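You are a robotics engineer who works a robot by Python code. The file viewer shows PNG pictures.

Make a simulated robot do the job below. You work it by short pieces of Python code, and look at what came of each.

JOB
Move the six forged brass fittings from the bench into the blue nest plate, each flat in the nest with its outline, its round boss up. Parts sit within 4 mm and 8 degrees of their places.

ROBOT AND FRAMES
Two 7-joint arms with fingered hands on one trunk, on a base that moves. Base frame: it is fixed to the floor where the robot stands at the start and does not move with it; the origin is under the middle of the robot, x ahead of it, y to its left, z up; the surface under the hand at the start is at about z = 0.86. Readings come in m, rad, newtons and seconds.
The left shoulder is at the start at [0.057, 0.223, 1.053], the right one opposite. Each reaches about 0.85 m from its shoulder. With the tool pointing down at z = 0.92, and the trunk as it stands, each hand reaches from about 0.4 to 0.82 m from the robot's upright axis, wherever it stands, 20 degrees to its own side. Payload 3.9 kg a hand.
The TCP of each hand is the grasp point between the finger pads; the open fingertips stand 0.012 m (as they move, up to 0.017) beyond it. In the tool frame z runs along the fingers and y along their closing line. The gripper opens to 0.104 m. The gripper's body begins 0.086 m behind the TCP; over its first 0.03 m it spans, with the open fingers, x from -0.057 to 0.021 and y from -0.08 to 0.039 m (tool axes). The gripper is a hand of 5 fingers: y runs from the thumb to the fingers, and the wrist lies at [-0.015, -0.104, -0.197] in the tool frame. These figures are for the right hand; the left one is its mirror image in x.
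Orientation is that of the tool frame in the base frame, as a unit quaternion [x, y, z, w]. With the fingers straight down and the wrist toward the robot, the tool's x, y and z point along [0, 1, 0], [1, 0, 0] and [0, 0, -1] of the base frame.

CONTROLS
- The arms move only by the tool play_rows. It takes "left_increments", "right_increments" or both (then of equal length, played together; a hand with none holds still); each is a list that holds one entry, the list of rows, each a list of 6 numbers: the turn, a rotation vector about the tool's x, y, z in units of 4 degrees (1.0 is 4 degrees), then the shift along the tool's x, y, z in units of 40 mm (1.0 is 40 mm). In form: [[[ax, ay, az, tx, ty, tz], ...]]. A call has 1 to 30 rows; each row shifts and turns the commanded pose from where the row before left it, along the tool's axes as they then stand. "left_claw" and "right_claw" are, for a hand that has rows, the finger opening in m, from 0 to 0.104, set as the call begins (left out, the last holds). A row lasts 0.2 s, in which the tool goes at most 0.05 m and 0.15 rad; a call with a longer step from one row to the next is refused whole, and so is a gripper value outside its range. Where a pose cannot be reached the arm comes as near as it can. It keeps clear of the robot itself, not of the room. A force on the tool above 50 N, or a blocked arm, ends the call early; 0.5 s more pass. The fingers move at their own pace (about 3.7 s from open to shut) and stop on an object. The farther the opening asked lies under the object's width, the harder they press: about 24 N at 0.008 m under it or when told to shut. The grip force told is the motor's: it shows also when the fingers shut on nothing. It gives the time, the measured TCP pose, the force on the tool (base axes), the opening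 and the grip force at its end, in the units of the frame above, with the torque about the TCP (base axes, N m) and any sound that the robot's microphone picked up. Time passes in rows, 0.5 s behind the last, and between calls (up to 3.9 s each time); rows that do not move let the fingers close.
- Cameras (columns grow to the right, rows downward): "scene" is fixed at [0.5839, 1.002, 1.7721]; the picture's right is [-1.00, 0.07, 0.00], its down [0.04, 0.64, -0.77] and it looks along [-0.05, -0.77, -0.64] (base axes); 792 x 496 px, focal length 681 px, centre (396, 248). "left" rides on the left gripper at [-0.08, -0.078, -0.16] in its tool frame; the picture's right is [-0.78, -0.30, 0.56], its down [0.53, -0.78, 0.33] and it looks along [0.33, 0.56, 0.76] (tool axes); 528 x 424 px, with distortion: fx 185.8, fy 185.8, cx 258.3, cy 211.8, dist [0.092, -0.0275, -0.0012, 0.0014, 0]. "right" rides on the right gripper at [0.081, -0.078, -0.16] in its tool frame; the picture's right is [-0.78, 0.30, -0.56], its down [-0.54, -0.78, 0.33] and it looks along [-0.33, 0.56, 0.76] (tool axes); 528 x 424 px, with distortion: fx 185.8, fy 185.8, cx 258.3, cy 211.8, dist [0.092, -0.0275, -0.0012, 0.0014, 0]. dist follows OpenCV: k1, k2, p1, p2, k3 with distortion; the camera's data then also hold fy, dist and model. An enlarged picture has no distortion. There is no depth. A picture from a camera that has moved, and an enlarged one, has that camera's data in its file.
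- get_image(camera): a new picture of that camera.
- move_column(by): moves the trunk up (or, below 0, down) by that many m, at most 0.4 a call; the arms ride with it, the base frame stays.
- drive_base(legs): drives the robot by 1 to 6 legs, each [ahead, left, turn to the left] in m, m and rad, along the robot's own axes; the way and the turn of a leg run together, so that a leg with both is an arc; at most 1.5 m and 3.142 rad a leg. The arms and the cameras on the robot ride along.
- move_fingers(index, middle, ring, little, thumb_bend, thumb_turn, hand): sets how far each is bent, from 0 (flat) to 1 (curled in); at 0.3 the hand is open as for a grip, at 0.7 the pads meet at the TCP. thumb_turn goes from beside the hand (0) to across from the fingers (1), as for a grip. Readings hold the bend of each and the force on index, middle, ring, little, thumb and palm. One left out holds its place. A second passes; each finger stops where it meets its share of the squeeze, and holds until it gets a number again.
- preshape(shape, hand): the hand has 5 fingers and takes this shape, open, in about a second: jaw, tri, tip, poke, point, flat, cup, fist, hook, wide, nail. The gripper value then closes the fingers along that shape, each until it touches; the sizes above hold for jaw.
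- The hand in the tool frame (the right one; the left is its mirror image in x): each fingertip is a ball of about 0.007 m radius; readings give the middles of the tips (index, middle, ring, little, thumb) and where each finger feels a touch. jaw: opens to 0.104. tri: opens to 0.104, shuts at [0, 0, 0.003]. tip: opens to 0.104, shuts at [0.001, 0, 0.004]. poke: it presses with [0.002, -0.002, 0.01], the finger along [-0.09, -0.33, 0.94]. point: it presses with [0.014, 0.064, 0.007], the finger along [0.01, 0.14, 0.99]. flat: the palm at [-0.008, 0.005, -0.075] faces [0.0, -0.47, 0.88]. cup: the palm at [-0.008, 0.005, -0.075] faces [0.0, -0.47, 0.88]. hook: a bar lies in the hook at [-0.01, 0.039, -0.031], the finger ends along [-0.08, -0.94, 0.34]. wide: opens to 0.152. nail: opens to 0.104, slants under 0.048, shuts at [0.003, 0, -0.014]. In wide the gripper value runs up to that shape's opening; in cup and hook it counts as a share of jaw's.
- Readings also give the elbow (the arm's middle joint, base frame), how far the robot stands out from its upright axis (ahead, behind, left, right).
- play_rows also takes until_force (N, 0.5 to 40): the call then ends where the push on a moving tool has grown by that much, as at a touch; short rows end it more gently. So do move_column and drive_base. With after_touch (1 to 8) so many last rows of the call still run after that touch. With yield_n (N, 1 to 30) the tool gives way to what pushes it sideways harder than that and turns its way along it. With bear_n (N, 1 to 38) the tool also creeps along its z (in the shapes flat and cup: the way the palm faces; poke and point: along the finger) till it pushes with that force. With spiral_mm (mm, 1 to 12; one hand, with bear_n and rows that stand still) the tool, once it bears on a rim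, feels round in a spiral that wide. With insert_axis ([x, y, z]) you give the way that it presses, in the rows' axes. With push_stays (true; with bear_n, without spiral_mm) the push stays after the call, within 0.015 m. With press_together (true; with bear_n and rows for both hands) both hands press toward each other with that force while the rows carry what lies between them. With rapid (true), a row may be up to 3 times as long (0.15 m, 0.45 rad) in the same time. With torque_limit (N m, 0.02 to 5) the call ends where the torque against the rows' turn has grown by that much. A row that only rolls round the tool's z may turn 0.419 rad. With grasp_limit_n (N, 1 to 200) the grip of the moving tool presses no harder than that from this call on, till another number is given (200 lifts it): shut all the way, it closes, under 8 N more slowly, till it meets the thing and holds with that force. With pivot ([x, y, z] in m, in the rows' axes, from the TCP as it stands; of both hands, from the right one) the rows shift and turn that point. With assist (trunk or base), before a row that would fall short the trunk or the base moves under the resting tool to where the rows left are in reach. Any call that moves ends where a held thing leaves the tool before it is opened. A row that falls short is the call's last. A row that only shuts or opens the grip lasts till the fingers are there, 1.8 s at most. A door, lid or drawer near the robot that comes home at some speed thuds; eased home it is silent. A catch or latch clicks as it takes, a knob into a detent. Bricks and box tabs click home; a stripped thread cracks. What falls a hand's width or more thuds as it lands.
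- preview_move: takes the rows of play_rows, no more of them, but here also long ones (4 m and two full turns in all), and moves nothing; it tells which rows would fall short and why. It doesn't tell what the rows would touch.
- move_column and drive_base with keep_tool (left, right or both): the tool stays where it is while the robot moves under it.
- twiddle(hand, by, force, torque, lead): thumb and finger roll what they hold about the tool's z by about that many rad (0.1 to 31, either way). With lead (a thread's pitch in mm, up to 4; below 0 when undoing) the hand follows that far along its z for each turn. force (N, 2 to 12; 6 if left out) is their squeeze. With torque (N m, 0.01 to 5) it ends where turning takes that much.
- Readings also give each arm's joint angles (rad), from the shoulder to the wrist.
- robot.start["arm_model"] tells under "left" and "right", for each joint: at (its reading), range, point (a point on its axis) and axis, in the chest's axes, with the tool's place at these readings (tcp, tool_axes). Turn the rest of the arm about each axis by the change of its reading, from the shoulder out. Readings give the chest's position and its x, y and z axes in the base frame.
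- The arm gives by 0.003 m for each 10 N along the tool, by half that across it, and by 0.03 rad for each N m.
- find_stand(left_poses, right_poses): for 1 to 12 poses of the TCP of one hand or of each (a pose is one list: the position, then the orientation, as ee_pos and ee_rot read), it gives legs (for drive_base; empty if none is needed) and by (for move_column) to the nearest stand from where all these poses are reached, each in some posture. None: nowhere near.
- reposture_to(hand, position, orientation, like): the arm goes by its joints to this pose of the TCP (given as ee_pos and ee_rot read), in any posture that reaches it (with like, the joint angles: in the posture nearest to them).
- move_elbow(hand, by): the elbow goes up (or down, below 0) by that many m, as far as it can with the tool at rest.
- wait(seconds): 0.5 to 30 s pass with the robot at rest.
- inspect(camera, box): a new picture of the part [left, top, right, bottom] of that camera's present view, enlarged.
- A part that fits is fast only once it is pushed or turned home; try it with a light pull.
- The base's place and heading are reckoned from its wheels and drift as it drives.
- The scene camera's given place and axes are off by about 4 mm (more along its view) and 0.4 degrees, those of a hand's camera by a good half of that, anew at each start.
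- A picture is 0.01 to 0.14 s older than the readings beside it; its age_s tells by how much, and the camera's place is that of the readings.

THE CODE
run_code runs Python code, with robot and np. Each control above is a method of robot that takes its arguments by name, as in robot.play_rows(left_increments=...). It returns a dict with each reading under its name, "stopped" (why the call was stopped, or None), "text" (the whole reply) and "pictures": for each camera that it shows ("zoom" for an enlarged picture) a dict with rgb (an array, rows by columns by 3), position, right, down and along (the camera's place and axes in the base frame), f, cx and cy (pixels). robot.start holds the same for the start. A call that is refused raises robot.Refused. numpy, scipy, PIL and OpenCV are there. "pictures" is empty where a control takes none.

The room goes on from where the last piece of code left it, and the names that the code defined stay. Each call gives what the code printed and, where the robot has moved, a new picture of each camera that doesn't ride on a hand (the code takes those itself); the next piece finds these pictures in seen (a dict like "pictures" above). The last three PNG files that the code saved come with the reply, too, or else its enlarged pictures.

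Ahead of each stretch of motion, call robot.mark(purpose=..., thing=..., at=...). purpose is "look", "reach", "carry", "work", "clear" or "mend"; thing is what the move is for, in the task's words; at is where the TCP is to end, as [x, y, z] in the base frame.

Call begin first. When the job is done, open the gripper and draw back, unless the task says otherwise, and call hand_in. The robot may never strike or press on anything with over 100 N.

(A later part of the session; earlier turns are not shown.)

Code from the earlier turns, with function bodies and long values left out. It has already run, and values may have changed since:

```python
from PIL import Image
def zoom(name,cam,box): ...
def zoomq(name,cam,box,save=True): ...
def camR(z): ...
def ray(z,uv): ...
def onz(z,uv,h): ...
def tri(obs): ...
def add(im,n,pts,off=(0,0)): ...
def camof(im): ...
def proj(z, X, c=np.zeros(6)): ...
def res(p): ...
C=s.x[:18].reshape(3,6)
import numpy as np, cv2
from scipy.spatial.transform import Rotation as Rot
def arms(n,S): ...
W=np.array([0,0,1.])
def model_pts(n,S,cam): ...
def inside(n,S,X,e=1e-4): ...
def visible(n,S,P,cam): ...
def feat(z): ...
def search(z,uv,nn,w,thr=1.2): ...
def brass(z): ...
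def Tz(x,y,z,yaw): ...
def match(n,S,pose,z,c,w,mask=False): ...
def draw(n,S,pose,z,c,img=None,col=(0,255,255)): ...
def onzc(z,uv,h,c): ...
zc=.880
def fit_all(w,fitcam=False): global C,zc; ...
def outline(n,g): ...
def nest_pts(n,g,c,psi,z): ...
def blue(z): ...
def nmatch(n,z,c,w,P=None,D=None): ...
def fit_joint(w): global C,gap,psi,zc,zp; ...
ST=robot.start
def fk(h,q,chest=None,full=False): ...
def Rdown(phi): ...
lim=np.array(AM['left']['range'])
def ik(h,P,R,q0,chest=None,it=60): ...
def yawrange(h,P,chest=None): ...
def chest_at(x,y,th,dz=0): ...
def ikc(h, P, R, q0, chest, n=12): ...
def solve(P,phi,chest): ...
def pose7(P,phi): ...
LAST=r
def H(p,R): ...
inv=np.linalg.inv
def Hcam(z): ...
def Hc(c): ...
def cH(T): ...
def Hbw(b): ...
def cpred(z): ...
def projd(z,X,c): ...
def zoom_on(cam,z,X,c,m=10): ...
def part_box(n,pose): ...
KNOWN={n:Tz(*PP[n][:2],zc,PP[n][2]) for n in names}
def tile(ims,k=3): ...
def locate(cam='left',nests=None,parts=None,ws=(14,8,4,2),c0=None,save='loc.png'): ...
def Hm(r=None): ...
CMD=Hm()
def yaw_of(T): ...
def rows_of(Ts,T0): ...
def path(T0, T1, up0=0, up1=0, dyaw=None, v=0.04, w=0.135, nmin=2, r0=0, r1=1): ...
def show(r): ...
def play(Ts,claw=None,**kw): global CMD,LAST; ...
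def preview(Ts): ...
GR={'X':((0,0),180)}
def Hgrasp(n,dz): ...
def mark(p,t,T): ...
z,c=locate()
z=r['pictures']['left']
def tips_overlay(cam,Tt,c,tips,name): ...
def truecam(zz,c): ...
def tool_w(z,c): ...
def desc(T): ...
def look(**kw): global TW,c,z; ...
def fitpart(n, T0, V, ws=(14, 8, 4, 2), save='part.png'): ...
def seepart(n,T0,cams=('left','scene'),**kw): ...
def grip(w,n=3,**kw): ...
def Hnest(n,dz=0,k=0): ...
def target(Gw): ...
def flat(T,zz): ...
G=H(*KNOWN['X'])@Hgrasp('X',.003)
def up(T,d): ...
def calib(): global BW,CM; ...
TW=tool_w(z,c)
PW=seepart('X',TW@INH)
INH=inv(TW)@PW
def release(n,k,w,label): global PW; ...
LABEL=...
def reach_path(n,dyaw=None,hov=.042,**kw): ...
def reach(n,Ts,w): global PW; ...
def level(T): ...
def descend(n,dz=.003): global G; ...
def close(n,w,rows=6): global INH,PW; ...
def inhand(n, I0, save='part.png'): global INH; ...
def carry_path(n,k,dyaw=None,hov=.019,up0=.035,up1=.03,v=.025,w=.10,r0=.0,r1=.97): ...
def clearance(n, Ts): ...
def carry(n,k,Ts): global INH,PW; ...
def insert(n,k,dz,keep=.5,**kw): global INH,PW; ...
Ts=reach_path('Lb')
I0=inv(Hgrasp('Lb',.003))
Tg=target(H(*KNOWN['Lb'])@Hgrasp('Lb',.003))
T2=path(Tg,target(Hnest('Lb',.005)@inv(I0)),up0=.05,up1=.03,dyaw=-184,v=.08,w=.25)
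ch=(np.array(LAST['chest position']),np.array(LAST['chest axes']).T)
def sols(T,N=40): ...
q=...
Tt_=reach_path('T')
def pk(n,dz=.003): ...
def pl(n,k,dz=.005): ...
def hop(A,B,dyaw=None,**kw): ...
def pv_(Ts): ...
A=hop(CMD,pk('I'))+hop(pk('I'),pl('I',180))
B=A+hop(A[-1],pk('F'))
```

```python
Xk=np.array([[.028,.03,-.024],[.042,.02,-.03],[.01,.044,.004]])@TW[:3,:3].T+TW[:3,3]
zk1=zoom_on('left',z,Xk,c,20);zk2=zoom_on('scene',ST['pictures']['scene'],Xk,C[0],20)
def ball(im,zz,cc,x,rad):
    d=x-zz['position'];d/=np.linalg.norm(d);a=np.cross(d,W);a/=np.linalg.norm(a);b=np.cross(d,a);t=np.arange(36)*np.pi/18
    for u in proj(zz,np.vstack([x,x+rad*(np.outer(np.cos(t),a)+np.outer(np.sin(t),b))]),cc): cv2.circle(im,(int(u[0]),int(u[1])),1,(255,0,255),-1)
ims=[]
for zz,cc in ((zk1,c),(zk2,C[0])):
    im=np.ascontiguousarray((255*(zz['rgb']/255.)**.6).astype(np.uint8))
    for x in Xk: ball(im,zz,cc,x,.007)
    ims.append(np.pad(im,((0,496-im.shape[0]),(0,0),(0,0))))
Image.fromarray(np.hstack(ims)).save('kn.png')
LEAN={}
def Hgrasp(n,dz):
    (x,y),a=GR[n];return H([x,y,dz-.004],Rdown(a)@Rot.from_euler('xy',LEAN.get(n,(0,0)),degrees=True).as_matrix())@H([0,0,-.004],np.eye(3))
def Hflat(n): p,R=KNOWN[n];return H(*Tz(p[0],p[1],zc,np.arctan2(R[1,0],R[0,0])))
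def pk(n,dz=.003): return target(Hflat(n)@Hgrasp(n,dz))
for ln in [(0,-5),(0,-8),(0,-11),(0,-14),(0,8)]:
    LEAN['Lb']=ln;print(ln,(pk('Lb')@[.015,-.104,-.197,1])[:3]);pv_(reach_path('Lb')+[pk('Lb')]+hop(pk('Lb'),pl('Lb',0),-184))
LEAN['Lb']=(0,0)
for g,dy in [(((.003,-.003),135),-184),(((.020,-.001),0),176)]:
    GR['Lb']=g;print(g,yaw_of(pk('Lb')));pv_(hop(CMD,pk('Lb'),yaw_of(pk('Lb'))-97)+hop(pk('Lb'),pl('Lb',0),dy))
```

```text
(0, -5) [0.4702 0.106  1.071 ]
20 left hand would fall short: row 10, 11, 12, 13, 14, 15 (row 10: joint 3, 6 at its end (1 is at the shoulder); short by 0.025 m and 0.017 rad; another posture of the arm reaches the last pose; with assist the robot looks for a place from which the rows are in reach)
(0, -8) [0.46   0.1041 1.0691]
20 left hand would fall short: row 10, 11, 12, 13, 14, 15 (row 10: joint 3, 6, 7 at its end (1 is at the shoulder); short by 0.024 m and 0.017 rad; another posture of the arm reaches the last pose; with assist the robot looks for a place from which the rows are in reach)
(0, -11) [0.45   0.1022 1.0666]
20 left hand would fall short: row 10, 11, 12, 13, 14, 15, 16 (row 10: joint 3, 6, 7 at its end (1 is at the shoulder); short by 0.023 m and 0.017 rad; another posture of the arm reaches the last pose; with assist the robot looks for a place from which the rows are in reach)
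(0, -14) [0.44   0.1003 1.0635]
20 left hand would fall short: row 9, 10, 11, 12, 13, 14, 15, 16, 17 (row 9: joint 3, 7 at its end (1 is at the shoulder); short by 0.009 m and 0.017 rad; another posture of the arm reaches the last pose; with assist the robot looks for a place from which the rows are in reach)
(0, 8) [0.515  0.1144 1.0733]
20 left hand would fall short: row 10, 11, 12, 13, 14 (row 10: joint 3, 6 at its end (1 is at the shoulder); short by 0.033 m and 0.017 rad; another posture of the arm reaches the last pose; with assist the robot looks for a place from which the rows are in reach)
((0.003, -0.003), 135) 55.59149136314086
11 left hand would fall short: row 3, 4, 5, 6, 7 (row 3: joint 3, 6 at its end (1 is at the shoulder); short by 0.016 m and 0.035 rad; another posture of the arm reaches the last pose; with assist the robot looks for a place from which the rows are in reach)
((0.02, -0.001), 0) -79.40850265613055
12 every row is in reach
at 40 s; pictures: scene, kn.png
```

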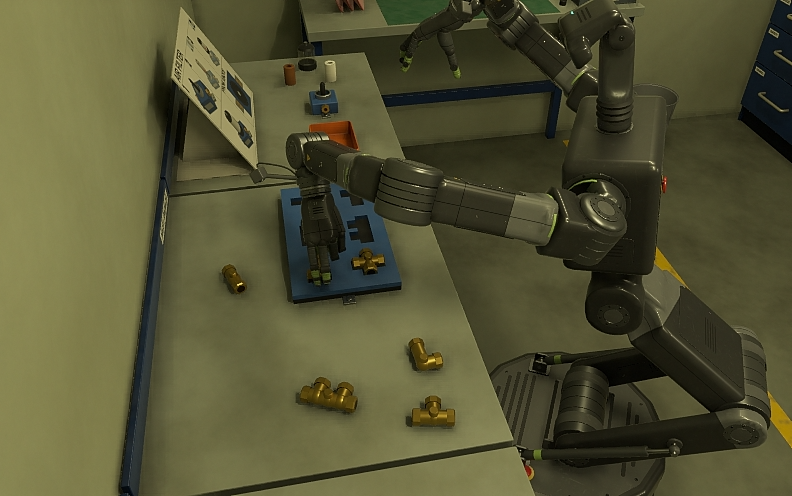

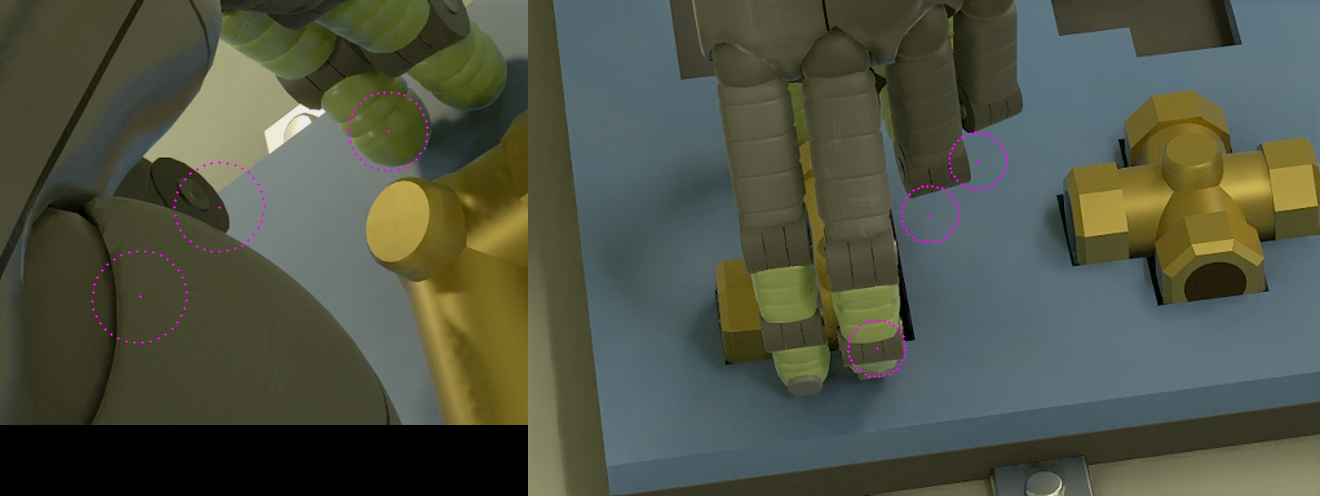

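```python
GR['Lb']=((.020,-.001),0)
S_=sols(pl('Lb',0,.02),60);print(np.round(S_[(S_[:,5]<0)&(S_[:,2]<0)],2))
GR['I']=((0,-.001),-90);GR['T']=((-.001,.001),180)
for n,k in (('I',0),('F',0),('T',0),('Lb',0)): print(n,yaw_of(pk(n)),yaw_of(pl(n,k)))
def hop(A,B,dyaw=None,**kw): return path(A,B,up0=.05,up1=.04,dyaw=dyaw,v=.3,w=1.4,nmin=3,**kw)
A=hop(CMD,pk('I'))+hop(pk('I'),pl('I',0))+hop(pl('I',0),pk('F'))+hop(pk('F'),pl('F',0))+hop(pl('F',0),pk('T'))+hop(pk('T'),pl('T',0))+hop(pl('T',0),pk('Lb'))
pv_(A)
try: pv_(A+hop(pk('Lb'),pl('Lb',0),176))
except Exception as e: print(e)
def reach_path(n,dyaw=None,hov=.042,**kw):
    T=pk(n,hov);A=up(CMD,.028)
    return [up(CMD,.010),A]+path(A,T,up0=.025,up1=.04,dyaw=dyaw,r0=.03,r1=.97,**kw)
Ts=reach_path('I');preview(Ts);clearance(None,Ts)
```

```text
[[ 2.05 -0.28 -2.37  0.58  2.23 -2.01  2.71  0.42 -0.1   1.14]
 [ 2.05 -0.28 -2.37  0.58  2.23 -2.01  2.71  0.42 -0.1   1.14]
 [ 2.05 -0.28 -2.37  0.58  2.23 -2.01  2.71  0.42 -0.1   1.14]
 [ 2.05 -0.28 -2.37  0.58  2.23 -2.01  2.71  0.42 -0.1   1.14]
 [ 2.05 -0.28 -2.37  0.58  2.23 -2.01  2.71  0.42 -0.1   1.14]
 [ 2.07 -0.3  -2.46  0.58  2.31 -1.99  2.69  0.42 -0.11  1.14]]
I 27.832230459306537 -83.58815333505144
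F -109.53545708888672 6.411854627879824
T -5.89417979691661 -83.58815333505146
Lb -79.40850265613055 96.41184666494854
24 every row is in reach
28 every row is in reach
13 every row is in reach
left fingertips at the last pose, as now bent (base frame): [[0.874, 0.003, 0.91], [0.866, 0.018, 0.91], [0.814, 0.009, 0.971], [0.806, 0.019, 0.977], [0.79, -0.032, 0.911]]
clearance mm [-8, 9, 20, 28, 53, 55, 56, 47, 46, 44, 68, 54, 43]
at 40 s; pictures: scene
```

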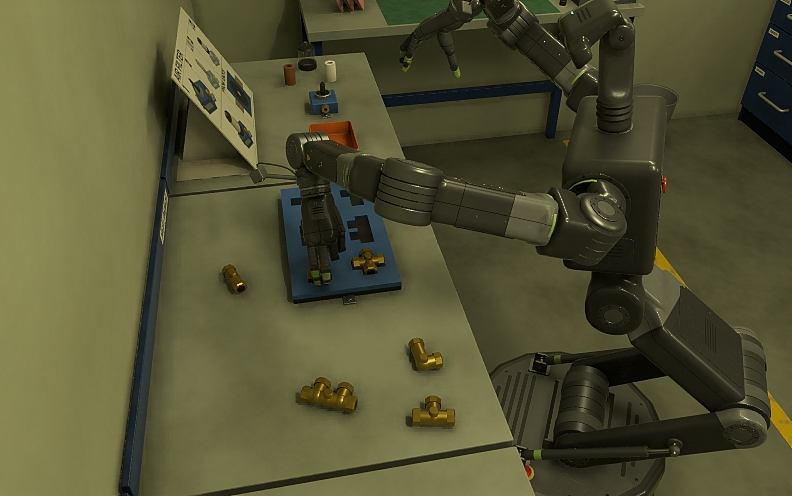

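```python
def reach(n,Ts,w=None):
    global PW
    mark('reach',LABEL[n],pk(n))
    r=play(Ts,claw=w)
    look(save=None);PW=seepart(n,H(*KNOWN[n]));print('part vs known',desc(inv(H(*KNOWN[n]))@PW))
    E=inv(TW)@Hflat(n)@Hgrasp(n,.003);print('to go',desc(E))
    return not r['stopped'] and np.hypot(*E[:2,3])<.006
def descend(n,w=None,dz=.003):
    global G
    G=Hflat(n)@Hgrasp(n,dz)
    r=play(path(CMD,CMD@inv(TW)@G,up1=.01,v=.012,r1=.6),claw=w)
    look(save=None);print('left to go',desc(inv(TW)@G))
    return not r['stopped'] and np.linalg.norm((inv(TW)@G)[:3,3])<.003
if reach('I',Ts) and descend('I',.040): close('I',.008)
```

```text
t 43.0 stopped None pos [ 0.8311 -0.0111  0.9143] yaw 27.9 err mm [-0.3 -0.1 -1. ] rot err deg [ 0.14 -0.04  0.06]
  F [0.1, 0.0, 0.0] Tq [0.05, -0.03, -0.02] w 0.0758 grip 0.1 [0.1, 0.1, 0.1, 0.0, 0.0, 0.0]
  tips [-0.009   0.0441  0.0041] [0.008  0.044  0.0047] [ 0.0004 -0.0442  0.0025]
  q [2.101, 0.56, -2.129, 1.044, 1.375, -1.276, 1.405] elbow [0.501, 0.1524, 1.1471] chest [0.0682, -0.0779, 1.0595]
   ["left joints allow a turn about the tool's z of: [1.745, -0.698]"]
locate [('pI', 161, 0.19)]
CM [-1.   1.6  6.   3.5  2.4 -1.7] BW [ 4.  -2.2 -5.3 -0.9 -0.3 -8.5] last res [-0.3  0.4  0.3 -0.5  5.3 -1.1]
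reading vs CMD [-0.2  0.6  1.4] mm, [-0.12  0.13 -0.2 ] deg | seen vs CMD [-0.6  0.7  1.5] mm, [-0.28  0.4  -0.24] deg
fit I [164, 167] med 0.2
part vs known [-0.  -0.  -0.1] mm, [-0.08  0.03  0.01] deg
to go [ 0.4 -0.9 37.5] mm, [ 0.28 -0.41  0.22] deg
t 44.5 stopped None pos [ 0.829  -0.0078  0.8759] yaw 27.99 err mm [-1.4  3.3 -1.9] rot err deg [0.44 0.01 0.38]
  F [-0.3, -0.3, -0.6] Tq [-0.02, -0.03, -0.02] w 0.04 grip 0.0 [0.0, 0.0, 0.0, 0.0, 0.0, 0.1]
  tips [-0.0086  0.0273  0.0044] [0.0091 0.0265 0.004 ] [-0.0003 -0.0281  0.0025]
  q [2.04, 0.578, -2.129, 1.075, 1.332, -1.232, 1.461] elbow [0.5057, 0.1537, 1.1271] chest [0.0683, -0.0778, 1.0595]
   ["left joints allow a turn about the tool's z of: [1.745, -0.698]"]
locate [('pI', 125, 0.19)]
CM [-1.   1.6  6.   3.6  2.5 -1.6] BW [ 4.  -2.2 -5.3 -0.9 -0.4 -8.4] last res [-0.4 -0.3 -0.3  1.6  2.  -0.6]
reading vs CMD [1.3 1.2 1.6] mm, [-0.19  0.42 -0.39] deg | seen vs CMD [1.3 1.  2.4] mm, [-0.17  0.55 -0.46] deg
left to go [-1.6 -0.1 -1. ] mm, [-0.12 -0.16  0.21] deg
t 46.2 stopped None pos [ 0.8305 -0.0114  0.8782] yaw 27.99 err mm [-0.6  1.1 -0.6] rot err deg [0.44 0.01 0.38]
  F [-1.7, 1.1, -0.2] Tq [-0.07, 0.01, 0.01] w 0.0174 grip 24.3 [12.6, 10.6, 0.1, 0.0, 23.6, 0.0]
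  tips [-0.0097  0.016   0.004 ] [0.0083 0.0159 0.0032] [ 0.0008 -0.0182  0.0025]
  q [2.04, 0.572, -2.126, 1.068, 1.333, -1.234, 1.459] elbow [0.5071, 0.1527, 1.1328] chest [0.0682, -0.0777, 1.0595]
   ['left_touch: [[-0.0083, 0.011, 0.0038], [0.0101, 0.0112, 0.0039], -, -, [-0.0002, -0.0121, 0.0046]]', "left joints allow a turn about the tool's z of: [1.745, -0.698]"]
fit I [118] med 0.18
shift [ 0.1 -0.1 -0.2] mm, [-1.43  0.1  -0.06] deg | tool in part [-0.1 -0.   3.2] mm, [ 1.34 -0.03  0.06] deg
at 46 s; pictures: scene, part.png
```

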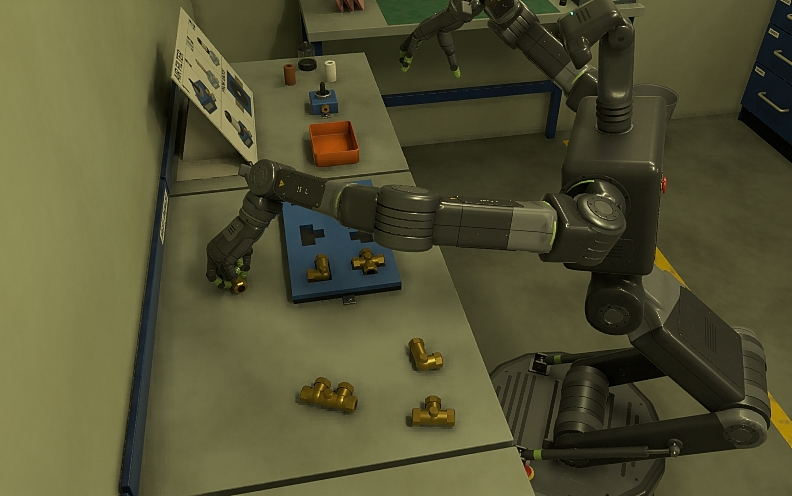

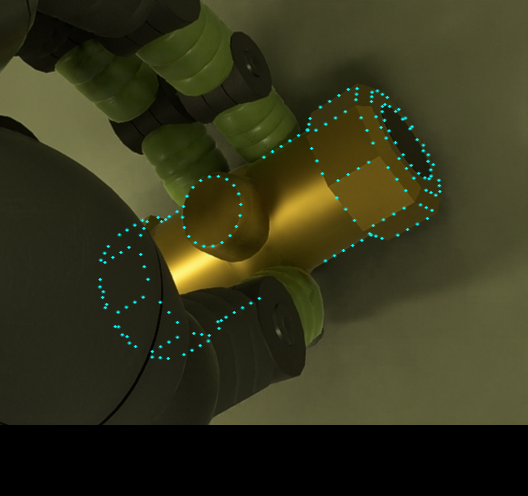

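```python
def okpath(Ts):
    t=robot.preview_move(left_increments=[rows_of(Ts if len(Ts)<=30 else Ts[::-1][::2][::-1],CMD)])['text'].split('\n')[0];print(len(Ts),t);return t.startswith('every row')
Ts=carry_path('I',0,up0=.045);clearance('I',Ts)
if okpath(Ts): carry('I',0,Ts)
```

```text
clearance mm [3, 7, 13, 19, 31, 42, 47, 50, 52, 54, 55, 56, 35, 35, 35, 35, 35, 35, 35, 34, 32, 30, 26, 18, 9]
25 every row is in reach
t 51.7 stopped None pos [ 0.6937 -0.2549  0.9064] yaw -83.12 err mm [ 0.3 -0.6 -1.3] rot err deg [ 0.2  -0.02  0.38]
  F [0.2, 0.5, -2.6] Tq [0.0, -0.02, 0.01] w 0.0171 grip 23.7 [12.3, 10.3, 0.0, 0.1, 22.4, 0.0]
  tips [-0.0097  0.016   0.004 ] [0.0083 0.0159 0.0032] [ 0.0008 -0.0182  0.0025]
  q [1.857, 0.4, -1.635, 0.993, 1.967, -1.065, -0.524] elbow [0.5129, 0.089, 1.0926] chest [0.0674, -0.0767, 1.0598]
   ['left_touch: [[-0.0084, 0.011, 0.004], [0.0107, 0.0107, 0.004], -, -, [0.0002, -0.0134, 0.0037]]', "left joints allow a turn about the tool's z of: [0.524, -2.443]"]
locate [('nLb', 52, 0.14), ('nT', 32, 0.48), ('nI', 16, 0.18)]
CM [-0.9  1.3  6.1  4.3  3.  -1.2] BW [ 4.2 -2.2 -5.3 -0.7 -0.2 -7.4] last res [-0.3  0.6  0.4  1.   2.8 -2.7]
reading vs CMD [ 1.4 -0.7  1.7] mm, [ 0.14 -0.01 -0.47] deg | seen vs CMD [ 0.8 -0.6  1.6] mm, [ 0.15  0.22 -0.43] deg
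fit I [61, 111] med 0.38
slip [ 0.  -0.5 -1. ] mm, [-0.49 -0.35 -0.34] deg
part in nest frame [ 0.5  0.2 16.5] mm, [-0.35 -0.59  0.03] deg
at 52 s; pictures: scene, loc.png, part.png
```

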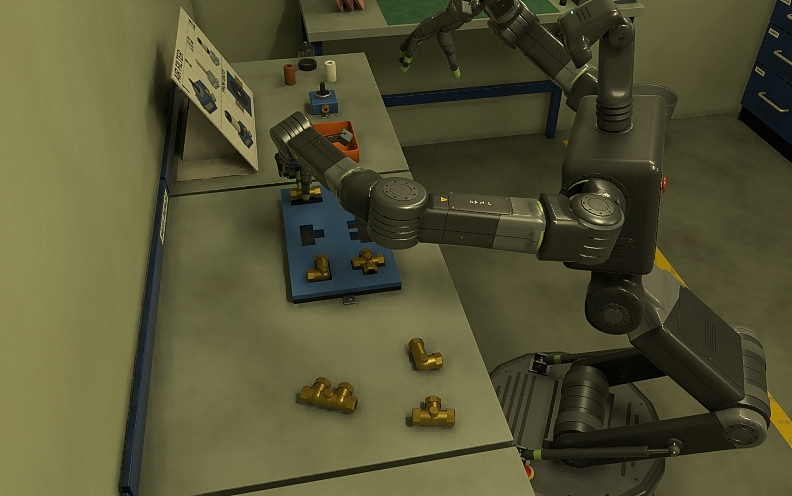

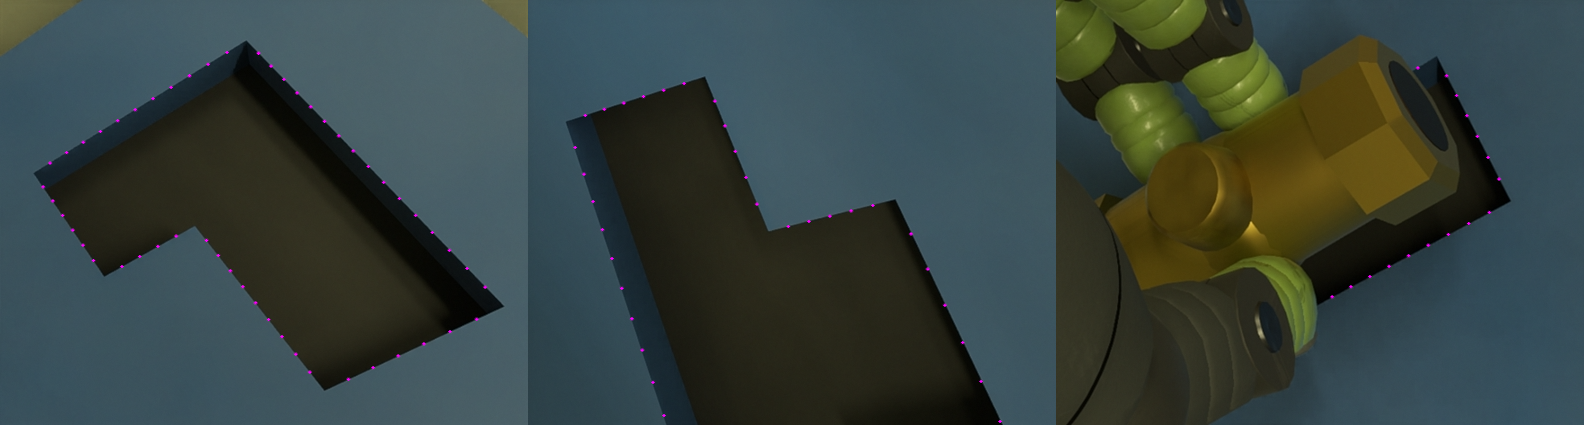

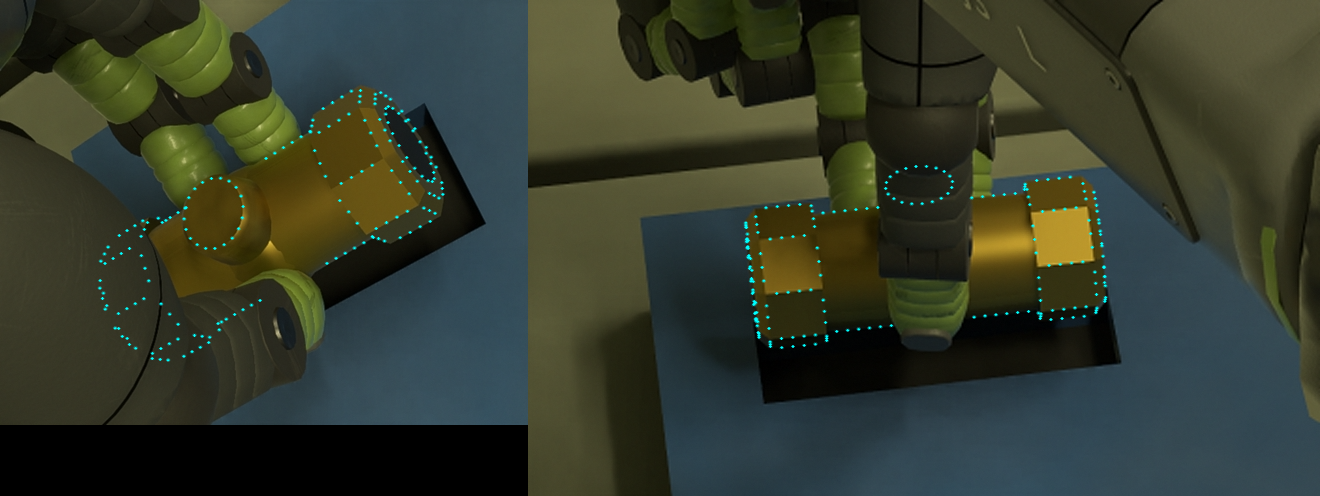

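```python
ok=insert('I',0,.0035,keep=1);print(ok)
if ok: release('I',0,.040,LABEL['I'])
```

```text
t 53.2 stopped None pos [ 0.6934 -0.254   0.8942] yaw -83.12 err mm [ 0.5  0.6 -0.5] rot err deg [ 0.09 -0.02  0.41]
  F [-0.1, 0.6, -0.4] Tq [-0.06, 0.01, 0.0] w 0.0171 grip 24.2 [14.4, 10.1, 0.1, 0.0, 22.7, 0.0]
  tips [-0.0088  0.0149  0.0044] [0.0083 0.0159 0.0032] [ 0.0008 -0.0182  0.0025]
  q [1.836, 0.405, -1.635, 1.002, 1.955, -1.045, -0.524] elbow [0.5131, 0.0918, 1.0833] chest [0.067, -0.0766, 1.0598]
   ['left_touch: [[-0.0094, 0.0117, 0.0051], [0.0095, 0.0114, 0.0034], -, -, [0.0008, -0.0131, 0.004]]', "left joints allow a turn about the tool's z of: [0.524, -2.443]"]
locate [('nLb', 52, 0.06), ('nI', 15, 0.08)]
CM [-0.9  1.3  6.1  4.3  3.1 -1.5] BW [ 4.1 -2.1 -5.4 -0.5 -0.  -7.7] last res [1.1 0.6 0.6 1.2 2.4 0.1]
reading vs CMD [ 0.7 -1.9  2. ] mm, [ 0.07  0.16 -0.48] deg | seen vs CMD [ 1.1 -1.4  0.8] mm, [ 0.05  0.28 -0.57] deg
fit I [55, 116] med 0.37
slip [0.1 0.1 0. ] mm, [ 0.12  0.04 -0.1 ] deg
part in nest frame [0.4 0.7 4.5] mm, [-0.34 -0.62  0.04] deg
True
t 55.7 stopped None pos [ 0.6926 -0.2528  0.8948] yaw -83.58 err mm [-0.3  1.8  0.1] rot err deg [-0.03 -0.02 -0.04]
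  F [0.2, -0.4, 2.7] Tq [-0.1, 0.04, 0.02] w 0.0407 grip 0.1 [2.2, 0.4, 0.1, 0.1, 0.0, 0.1]
  tips [-0.0088  0.0282  0.0043] [0.0089 0.0267 0.0039] [-0.0004 -0.0283  0.0031]
  q [1.833, 0.407, -1.63, 1.002, 1.958, -1.049, -0.534] elbow [0.5177, 0.0932, 1.0844] chest [0.0659, -0.077, 1.0612]
   ['left_touch: [[-0.0125, 0.0278, 0.0121], [0.0133, 0.0251, 0.0126], -, -, -]', "left joints allow a turn about the tool's z of: [0.524, -2.443]"]
locate [('nLb', 52, 0.06)]
CM [-0.8  1.3  6.1  4.4  3.4 -1.4] BW [ 4.2 -2.1 -5.4 -0.3  0.  -7.4] last res [-0.1  0.4  0.2 -0.9  2.9 -0.5]
reading vs CMD [ 0.5 -2.   1. ] mm, [-0.01  0.06 -0.05] deg | seen vs CMD [ 0.2 -1.7  0.9] mm, [-0.12  0.19 -0.05] deg
fit I [61, 96] med 0.32
part in nest frame [-1.   1.2 -0. ] mm, [0.06 0.03 0.06] deg
at 56 s; pictures: scene, part.png
```

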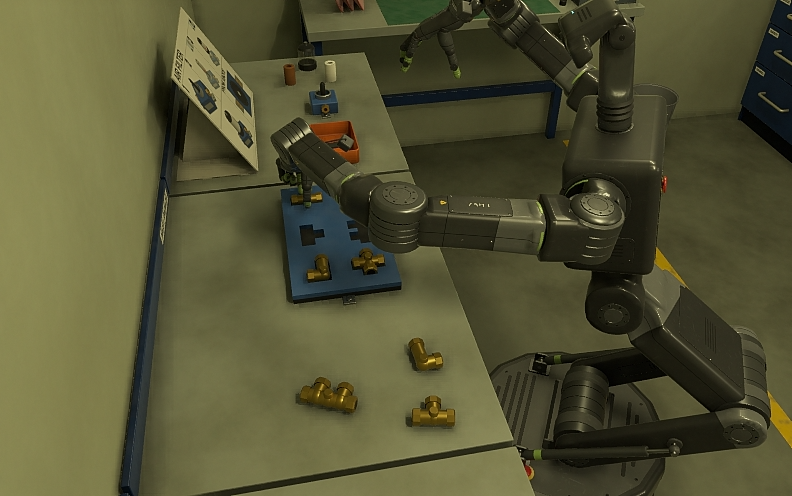

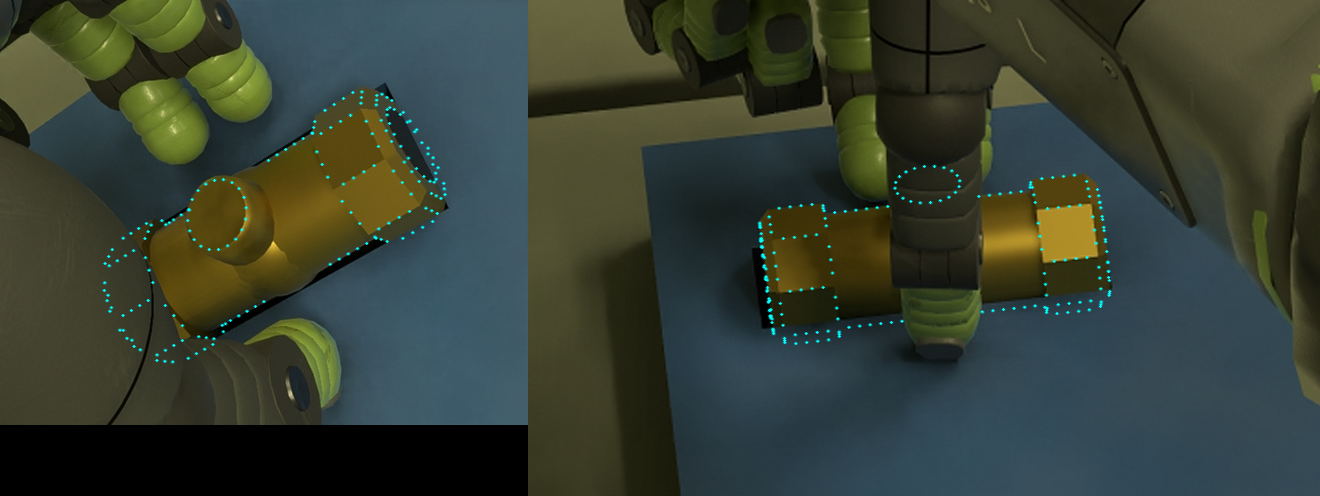

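```python
GR['F']=((0,.0107),90);LEAN['F']=(-1.5,0)
Ts=reach_path('F');clearance(None,Ts)
if okpath(Ts+[pk('F')]+hop(pk('F'),pl('F',0))):
    if reach('F',Ts,.060): print(descend('F',dz=.0023))
```

```text
clearance mm [-10, 7, 19, 25, 49, 51, 53, 34, 34, 34, 35, 78, 77, 76, 43, 39, 27, 12]
22 every row is in reach
t 60.4 stopped None pos [0.6428 0.2864 0.9162] yaw -109.0 err mm [-0.8  0.4  1.1] rot err deg [ 0.21 -0.17  0.46]
  F [0.4, -0.1, -0.1] Tq [-0.01, -0.04, -0.03] w 0.0606 grip 0.1 [0.1, 0.1, 0.0, 0.0, 0.0, 0.0]
  tips [-0.009   0.0363  0.004 ] [0.0076 0.0372 0.0046] [-0.0004 -0.0379  0.003 ]
  q [1.881, 1.374, -1.541, 0.991, 2.169, -1.887, -1.719] elbow [0.3924, 0.3719, 1.0633] chest [0.0679, -0.0764, 1.0585]
   ["left joints allow a turn about the tool's z of: [0.175, -3.142]"]
locate [('nLb', 52, 0.12), ('nF', 70, 0.24), ('nT', 55, 0.12), ('pLb', 140, 0.32), ('pF', 216, 0.11), ('pT', 241, 0.21), ('pX', 182, 0.26), ('pLa', 101, 0.35), ('pI', 104, 0.21)]
CM [-0.9  1.3  6.1  4.7  3.6 -1.1] BW [ 4.1 -2.  -5.4 -0.3  0.  -7. ] last res [ 1.1 -0.2 -0.7  0.3  1.2  0.4]
reading vs CMD [-2.1 -3.1  0.6] mm, [ 0.16  0.04 -0.39] deg | seen vs CMD [-0.9 -2.5  0.6] mm, [ 0.12  0.08 -0.44] deg
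fit F [216, 245] med 0.21
part vs known [ 0. -0.  0.] mm, [-0.1  -0.05 -0.01] deg
to go [ 0.6  1.5 38.4] mm, [-0.12 -0.08  0.41] deg
t 61.6 stopped None pos [0.6423 0.2837 0.8762] yaw -109.58 err mm [-1.   0.4  0.1] rot err deg [ 0.11 -0.02  0.29]
  F [-0.3, 0.1, -0.9] Tq [-0.01, 0.02, 0.0] w 0.0606 grip 0.2 [0.1, 0.1, 0.1, 0.0, 0.0, 0.0]
  tips [-0.009   0.0363  0.004 ] [0.0076 0.0372 0.0046] [-0.0004 -0.0379  0.003 ]
  q [1.782, 1.388, -1.557, 1.019, 2.199, -1.799, -1.777] elbow [0.3872, 0.373, 1.055] chest [0.0679, -0.0764, 1.0585]
   ["left joints allow a turn about the tool's z of: [1.222, -4.538]"]
locate [('nLb', 52, 0.16), ('nF', 68, 0.09), ('nT', 54, 0.21), ('pLb', 133, 0.28), ('pF', 190, 0.17), ('pT', 237, 0.23), ('pX', 180, 0.31), ('pLa', 103, 0.25), ('pI', 109, 0.29)]
CM [-0.9  1.3  6.1  4.7  3.7 -1. ] BW [ 4.1 -2.  -5.4 -0.3 -0.  -6.9] last res [ 0.3 -0.2 -0.1 -2.2 -0.2 -0.2]
reading vs CMD [-1.6 -2.   0.9] mm, [ 0.32  0.06 -0.46] deg | seen vs CMD [-1.2 -2.   0.9] mm, [ 0.23  0.03 -0.38] deg
left to go [ 0.3 -0.6 -0.3] mm, [-0.11  0.06 -0.07] deg
True
at 62 s; pictures: scene, part.png
```

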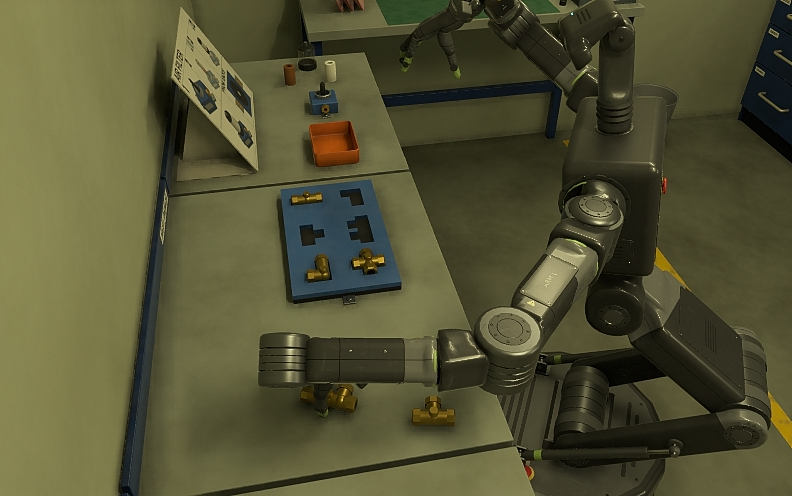

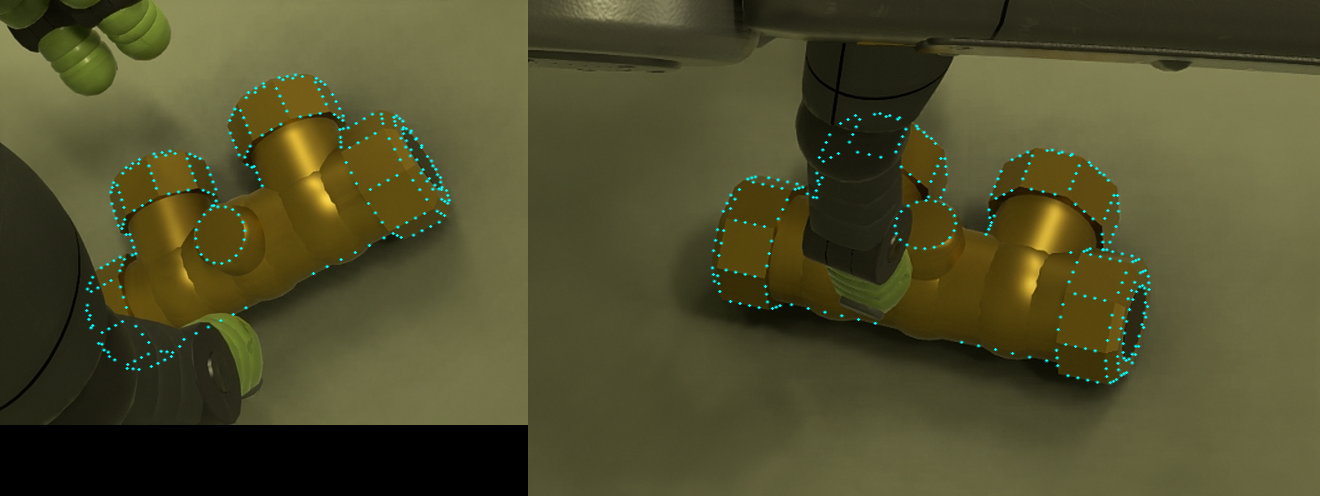

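```python
close('F',.027)
```

```text
t 64.4 stopped None pos [0.6433 0.2852 0.8754] yaw -109.58 err mm [-0.6  1.4 -1. ] rot err deg [-0.11  0.02  0.29]
  F [0.6, -1.1, -0.3] Tq [-0.09, 0.05, 0.03] w 0.0352 grip 17.1 [8.5, 8.6, 0.0, 0.0, 16.3, 0.0]
  tips [-0.0093  0.024   0.0041] [0.0084 0.0252 0.0037] [ 0.     -0.0293  0.0022]
  q [1.778, 1.384, -1.555, 1.011, 2.204, -1.803, -1.78] elbow [0.3895, 0.3741, 1.0552] chest [0.0683, -0.0763, 1.0584]
   ['left_touch: [[-0.0113, 0.021, 0.0035], [0.0076, 0.0208, 0.0036], -, -, [-0.002, -0.0239, 0.0024]]', "left joints allow a turn about the tool's z of: [1.222, -4.538]"]
fit F [191] med 0.17
shift [ 0.8 -0.5  1.2] mm, [-0.73  0.05 -1.13] deg | tool in part [-0.8  0.4  1.1] mm, [ 0.71 -0.02  1.13] deg
at 64 s; pictures: scene, part.png
```

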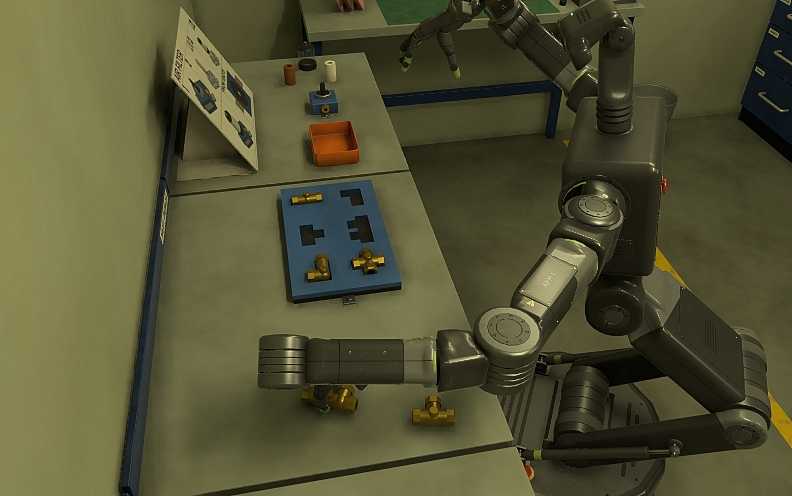

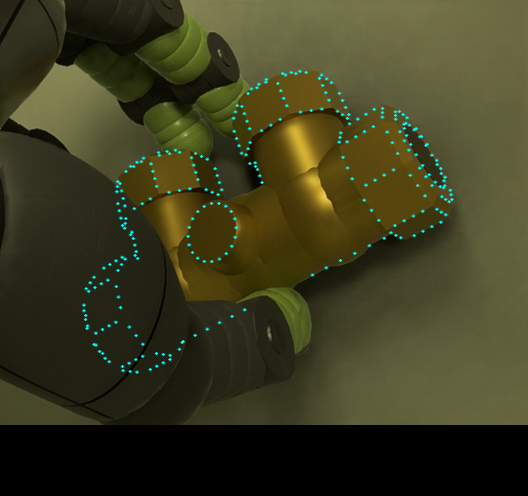

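```python
mark('carry',LABEL['F'],target(Hnest('F',.0045,0)@inv(INH)))
r=play([up(CMD,d) for d in (0,.001,.004,.009,.013)],claw=.023)
inhand('F',INH.copy())
```

```text
t 65.9 stopped None pos [0.6437 0.2849 0.8906] yaw -109.58 err mm [-0.2  1.1  1.2] rot err deg [ 0.   -0.    0.29]
  F [0.1, -0.2, -5.2] Tq [-0.03, 0.03, 0.03] w 0.0342 grip 24.1 [9.6, 11.7, 0.1, 0.0, 21.4, 0.0]
  tips [-0.0079  0.0231  0.0042] [0.0084 0.0252 0.0037] [-0.0015 -0.0282  0.0029]
  q [1.805, 1.381, -1.534, 1.009, 2.189, -1.834, -1.754] elbow [0.3921, 0.3728, 1.0587] chest [0.0676, -0.0756, 1.0575]
   ['left_touch: [[-0.0109, 0.0199, 0.0047], [0.0082, 0.0207, 0.004], -, -, [-0.0008, -0.0239, 0.0024]]', "left joints allow a turn about the tool's z of: [0.349, -3.316]"]
fit F [180] med 0.19
shift [ 0.9  0.4 -0.1] mm, [-0.87 -0.07  0.62] deg | tool in part [-1.7  0.   1.2] mm, [1.58 0.03 0.51] deg
at 66 s; pictures: scene, part.png
```

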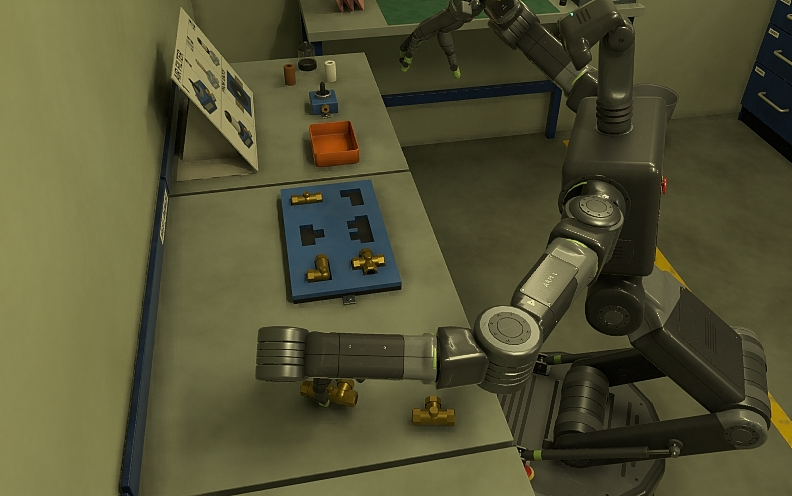

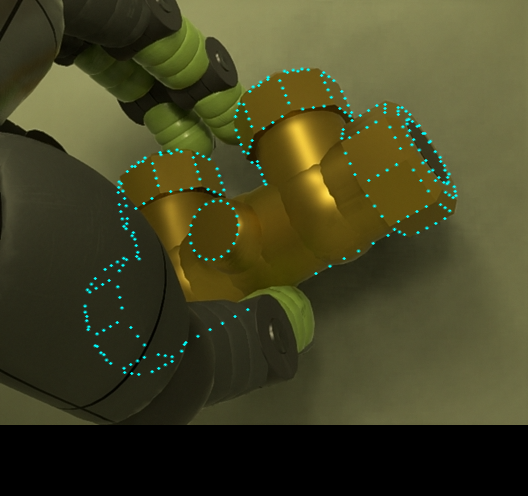

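```python
Ts=path(CMD,target(Hnest('F',.019,0)@inv(INH)),up0=.035,up1=.055,v=.025,w=.10,r1=.97);clearance('F',Ts)
if okpath(Ts): carry('F',0,Ts)
```

```text
clearance mm [22, 34, 41, 46, 49, 52, 55, 57, 60, 62, 42, 43, 23, 25, 26, 27, 30, 27, 26, 22, 34, 18, 8]
23 every row is in reach
t 71.8 stopped None pos [ 0.5798 -0.1362  0.906 ] yaw 7.05 err mm [-0.7  0.1  0.4] rot err deg [0.12 0.16 0.03]
  F [0.3, -0.3, -5.3] Tq [0.02, -0.03, 0.0] w 0.0336 grip 23.6 [12.2, 12.7, 0.1, 0.0, 22.8, 0.1]
  tips [-0.0079  0.0231  0.0042] [0.0088 0.0247 0.0043] [ 0.     -0.028   0.0038]
  q [1.909, 0.625, -1.623, 2.012, 1.054, -1.78, 1.847] elbow [0.5103, 0.1681, 1.0993] chest [0.0666, -0.0786, 1.0589]
   ['left_touch: [[-0.0109, 0.0205, 0.0042], [0.0092, 0.021, 0.0041], -, -, [0.0001, -0.0239, 0.0023]]', "left joints allow a turn about the tool's z of: [4.363, -1.745]"]
locate [('nLb', 52, 0.13), ('nF', 19, 0.12), ('nT', 37, 0.16), ('pX', 89, 0.32), ('pLa', 8, 0.49), ('pI', 109, 0.31)]
CM [-0.9  1.3  6.2  4.5  3.6 -1.2] BW [ 4.1 -2.  -5.4 -0.3 -0.1 -7.1] last res [ 0.7  0.9 -0.4  0.3  0.1 -0.6]
reading vs CMD [-0.1 -0.4  1.4] mm, [ 0.2   0.21 -0.13] deg | seen vs CMD [0.1 0.8 1.1] mm, [ 0.22  0.24 -0.12] deg
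fit F [130, 149] med 0.25
slip [-0.8 -0.1 -0.4] mm, [ 0.45  0.39 -1.12] deg
part in nest frame [-0.9  0.8 17.7] mm, [ 0.22  0.62 -0.97] deg
at 72 s; pictures: scene, loc.png, part.png
```

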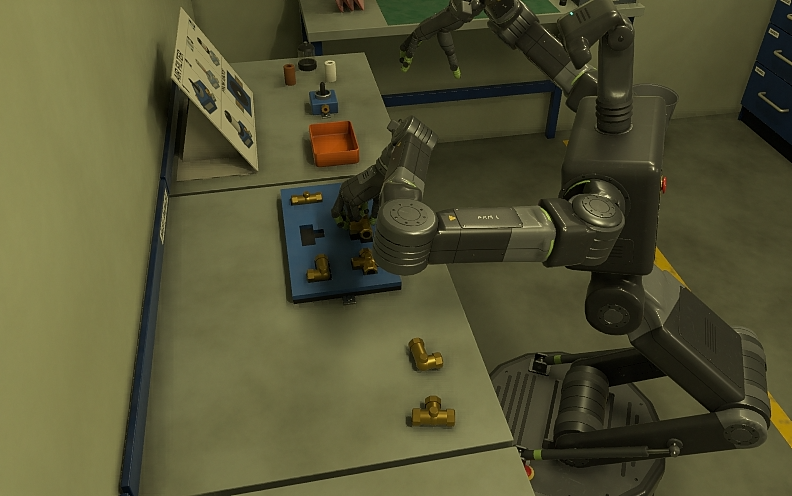

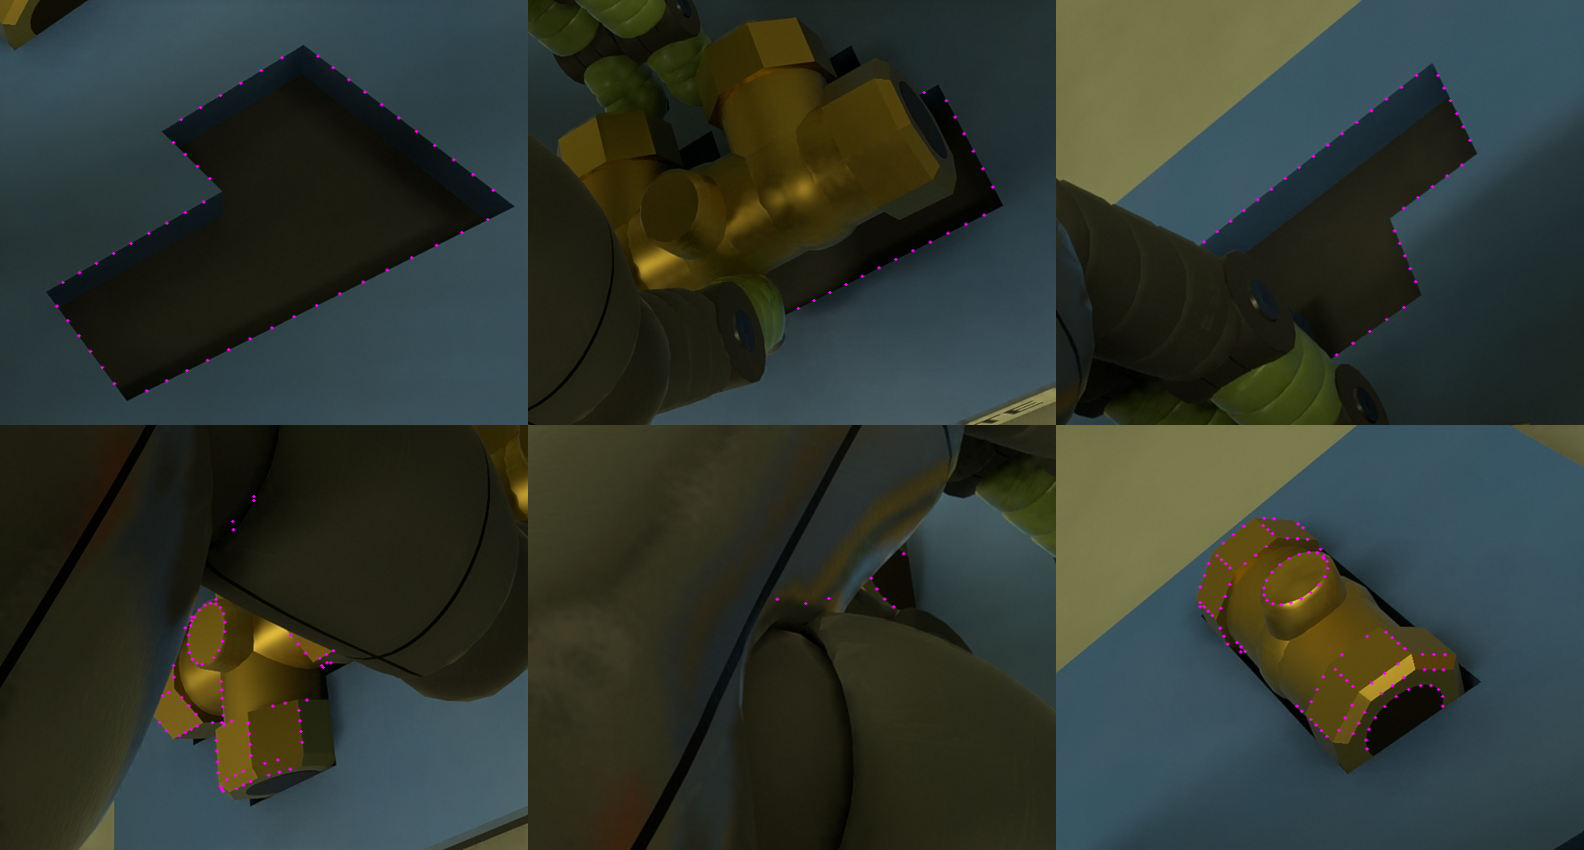

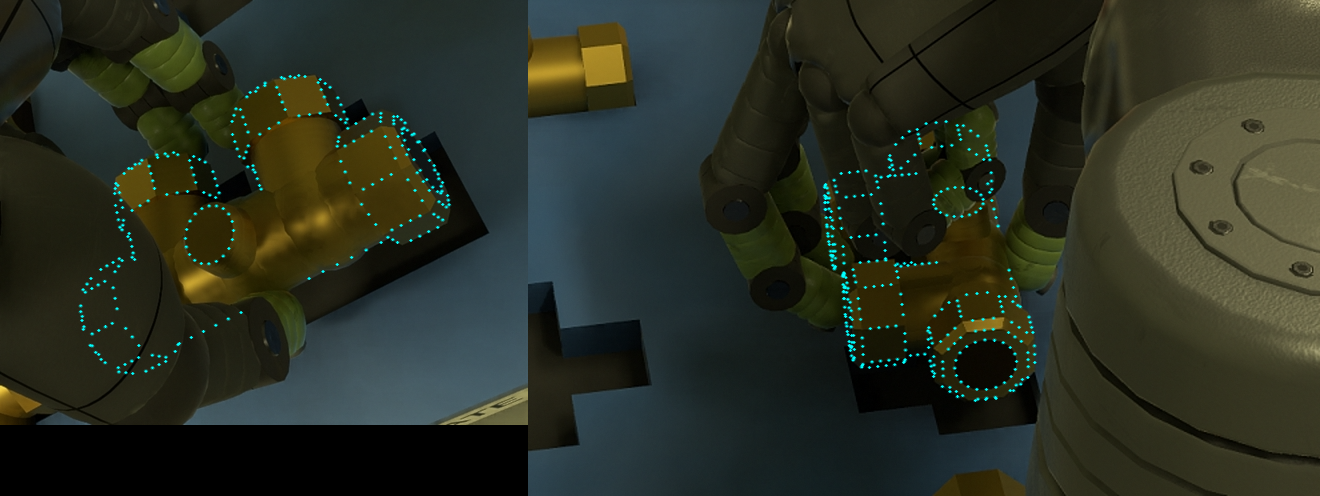

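```python
ok=insert('F',0,.006,keep=0.3);print(ok)
if ok: release('F',0,.058,LABEL['F'])
```

```text
t 73.1 stopped None pos [ 0.58   -0.1351  0.8944] yaw 8.12 err mm [0.2 2.1 0.5] rot err deg [0.05 0.18 0.1 ]
  F [0.2, 0.5, -2.3] Tq [-0.01, 0.06, -0.04] w 0.0336 grip 23.6 [12.4, 13.1, 0.0, 0.0, 26.9, 0.1]
  tips [-0.0079  0.0231  0.0042] [0.0088 0.0247 0.0043] [ 0.001  -0.0282  0.0028]
  q [1.887, 0.62, -1.628, 2.012, 1.035, -1.778, 1.876] elbow [0.5103, 0.1644, 1.0909] chest [0.0661, -0.0783, 1.059]
   ['left_touch: [[-0.0111, 0.02, 0.0039], [0.0084, 0.0213, 0.004], -, -, [-0.0008, -0.0244, 0.0028]]', "left joints allow a turn about the tool's z of: [4.363, -1.396]"]
locate [('nLb', 52, 0.14), ('nF', 16, 0.23), ('nT', 38, 0.12), ('pX', 51, 0.26), ('pI', 103, 0.34)]
CM [-0.9  1.3  6.2  4.6  3.6 -1.2] BW [ 4.1 -2.  -5.4 -0.3 -0.1 -7.1] last res [0.4 0.3 0.3 1.1 0.9 0.3]
reading vs CMD [ 0.3  0.3 -0.1] mm, [ 0.18  0.18 -0.09] deg | seen vs CMD [ 0.3  0.5 -0.6] mm, [ 0.19  0.22 -0.16] deg
fit F [130, 154] med 0.27
slip [-0.  -0.   0.1] mm, [-0.04  0.1  -0.13] deg
part in nest frame [-0.2 -0.3  7.8] mm, [ 0.05  0.26 -0.1 ] deg
False
at 73 s; pictures: scene, part.png
```

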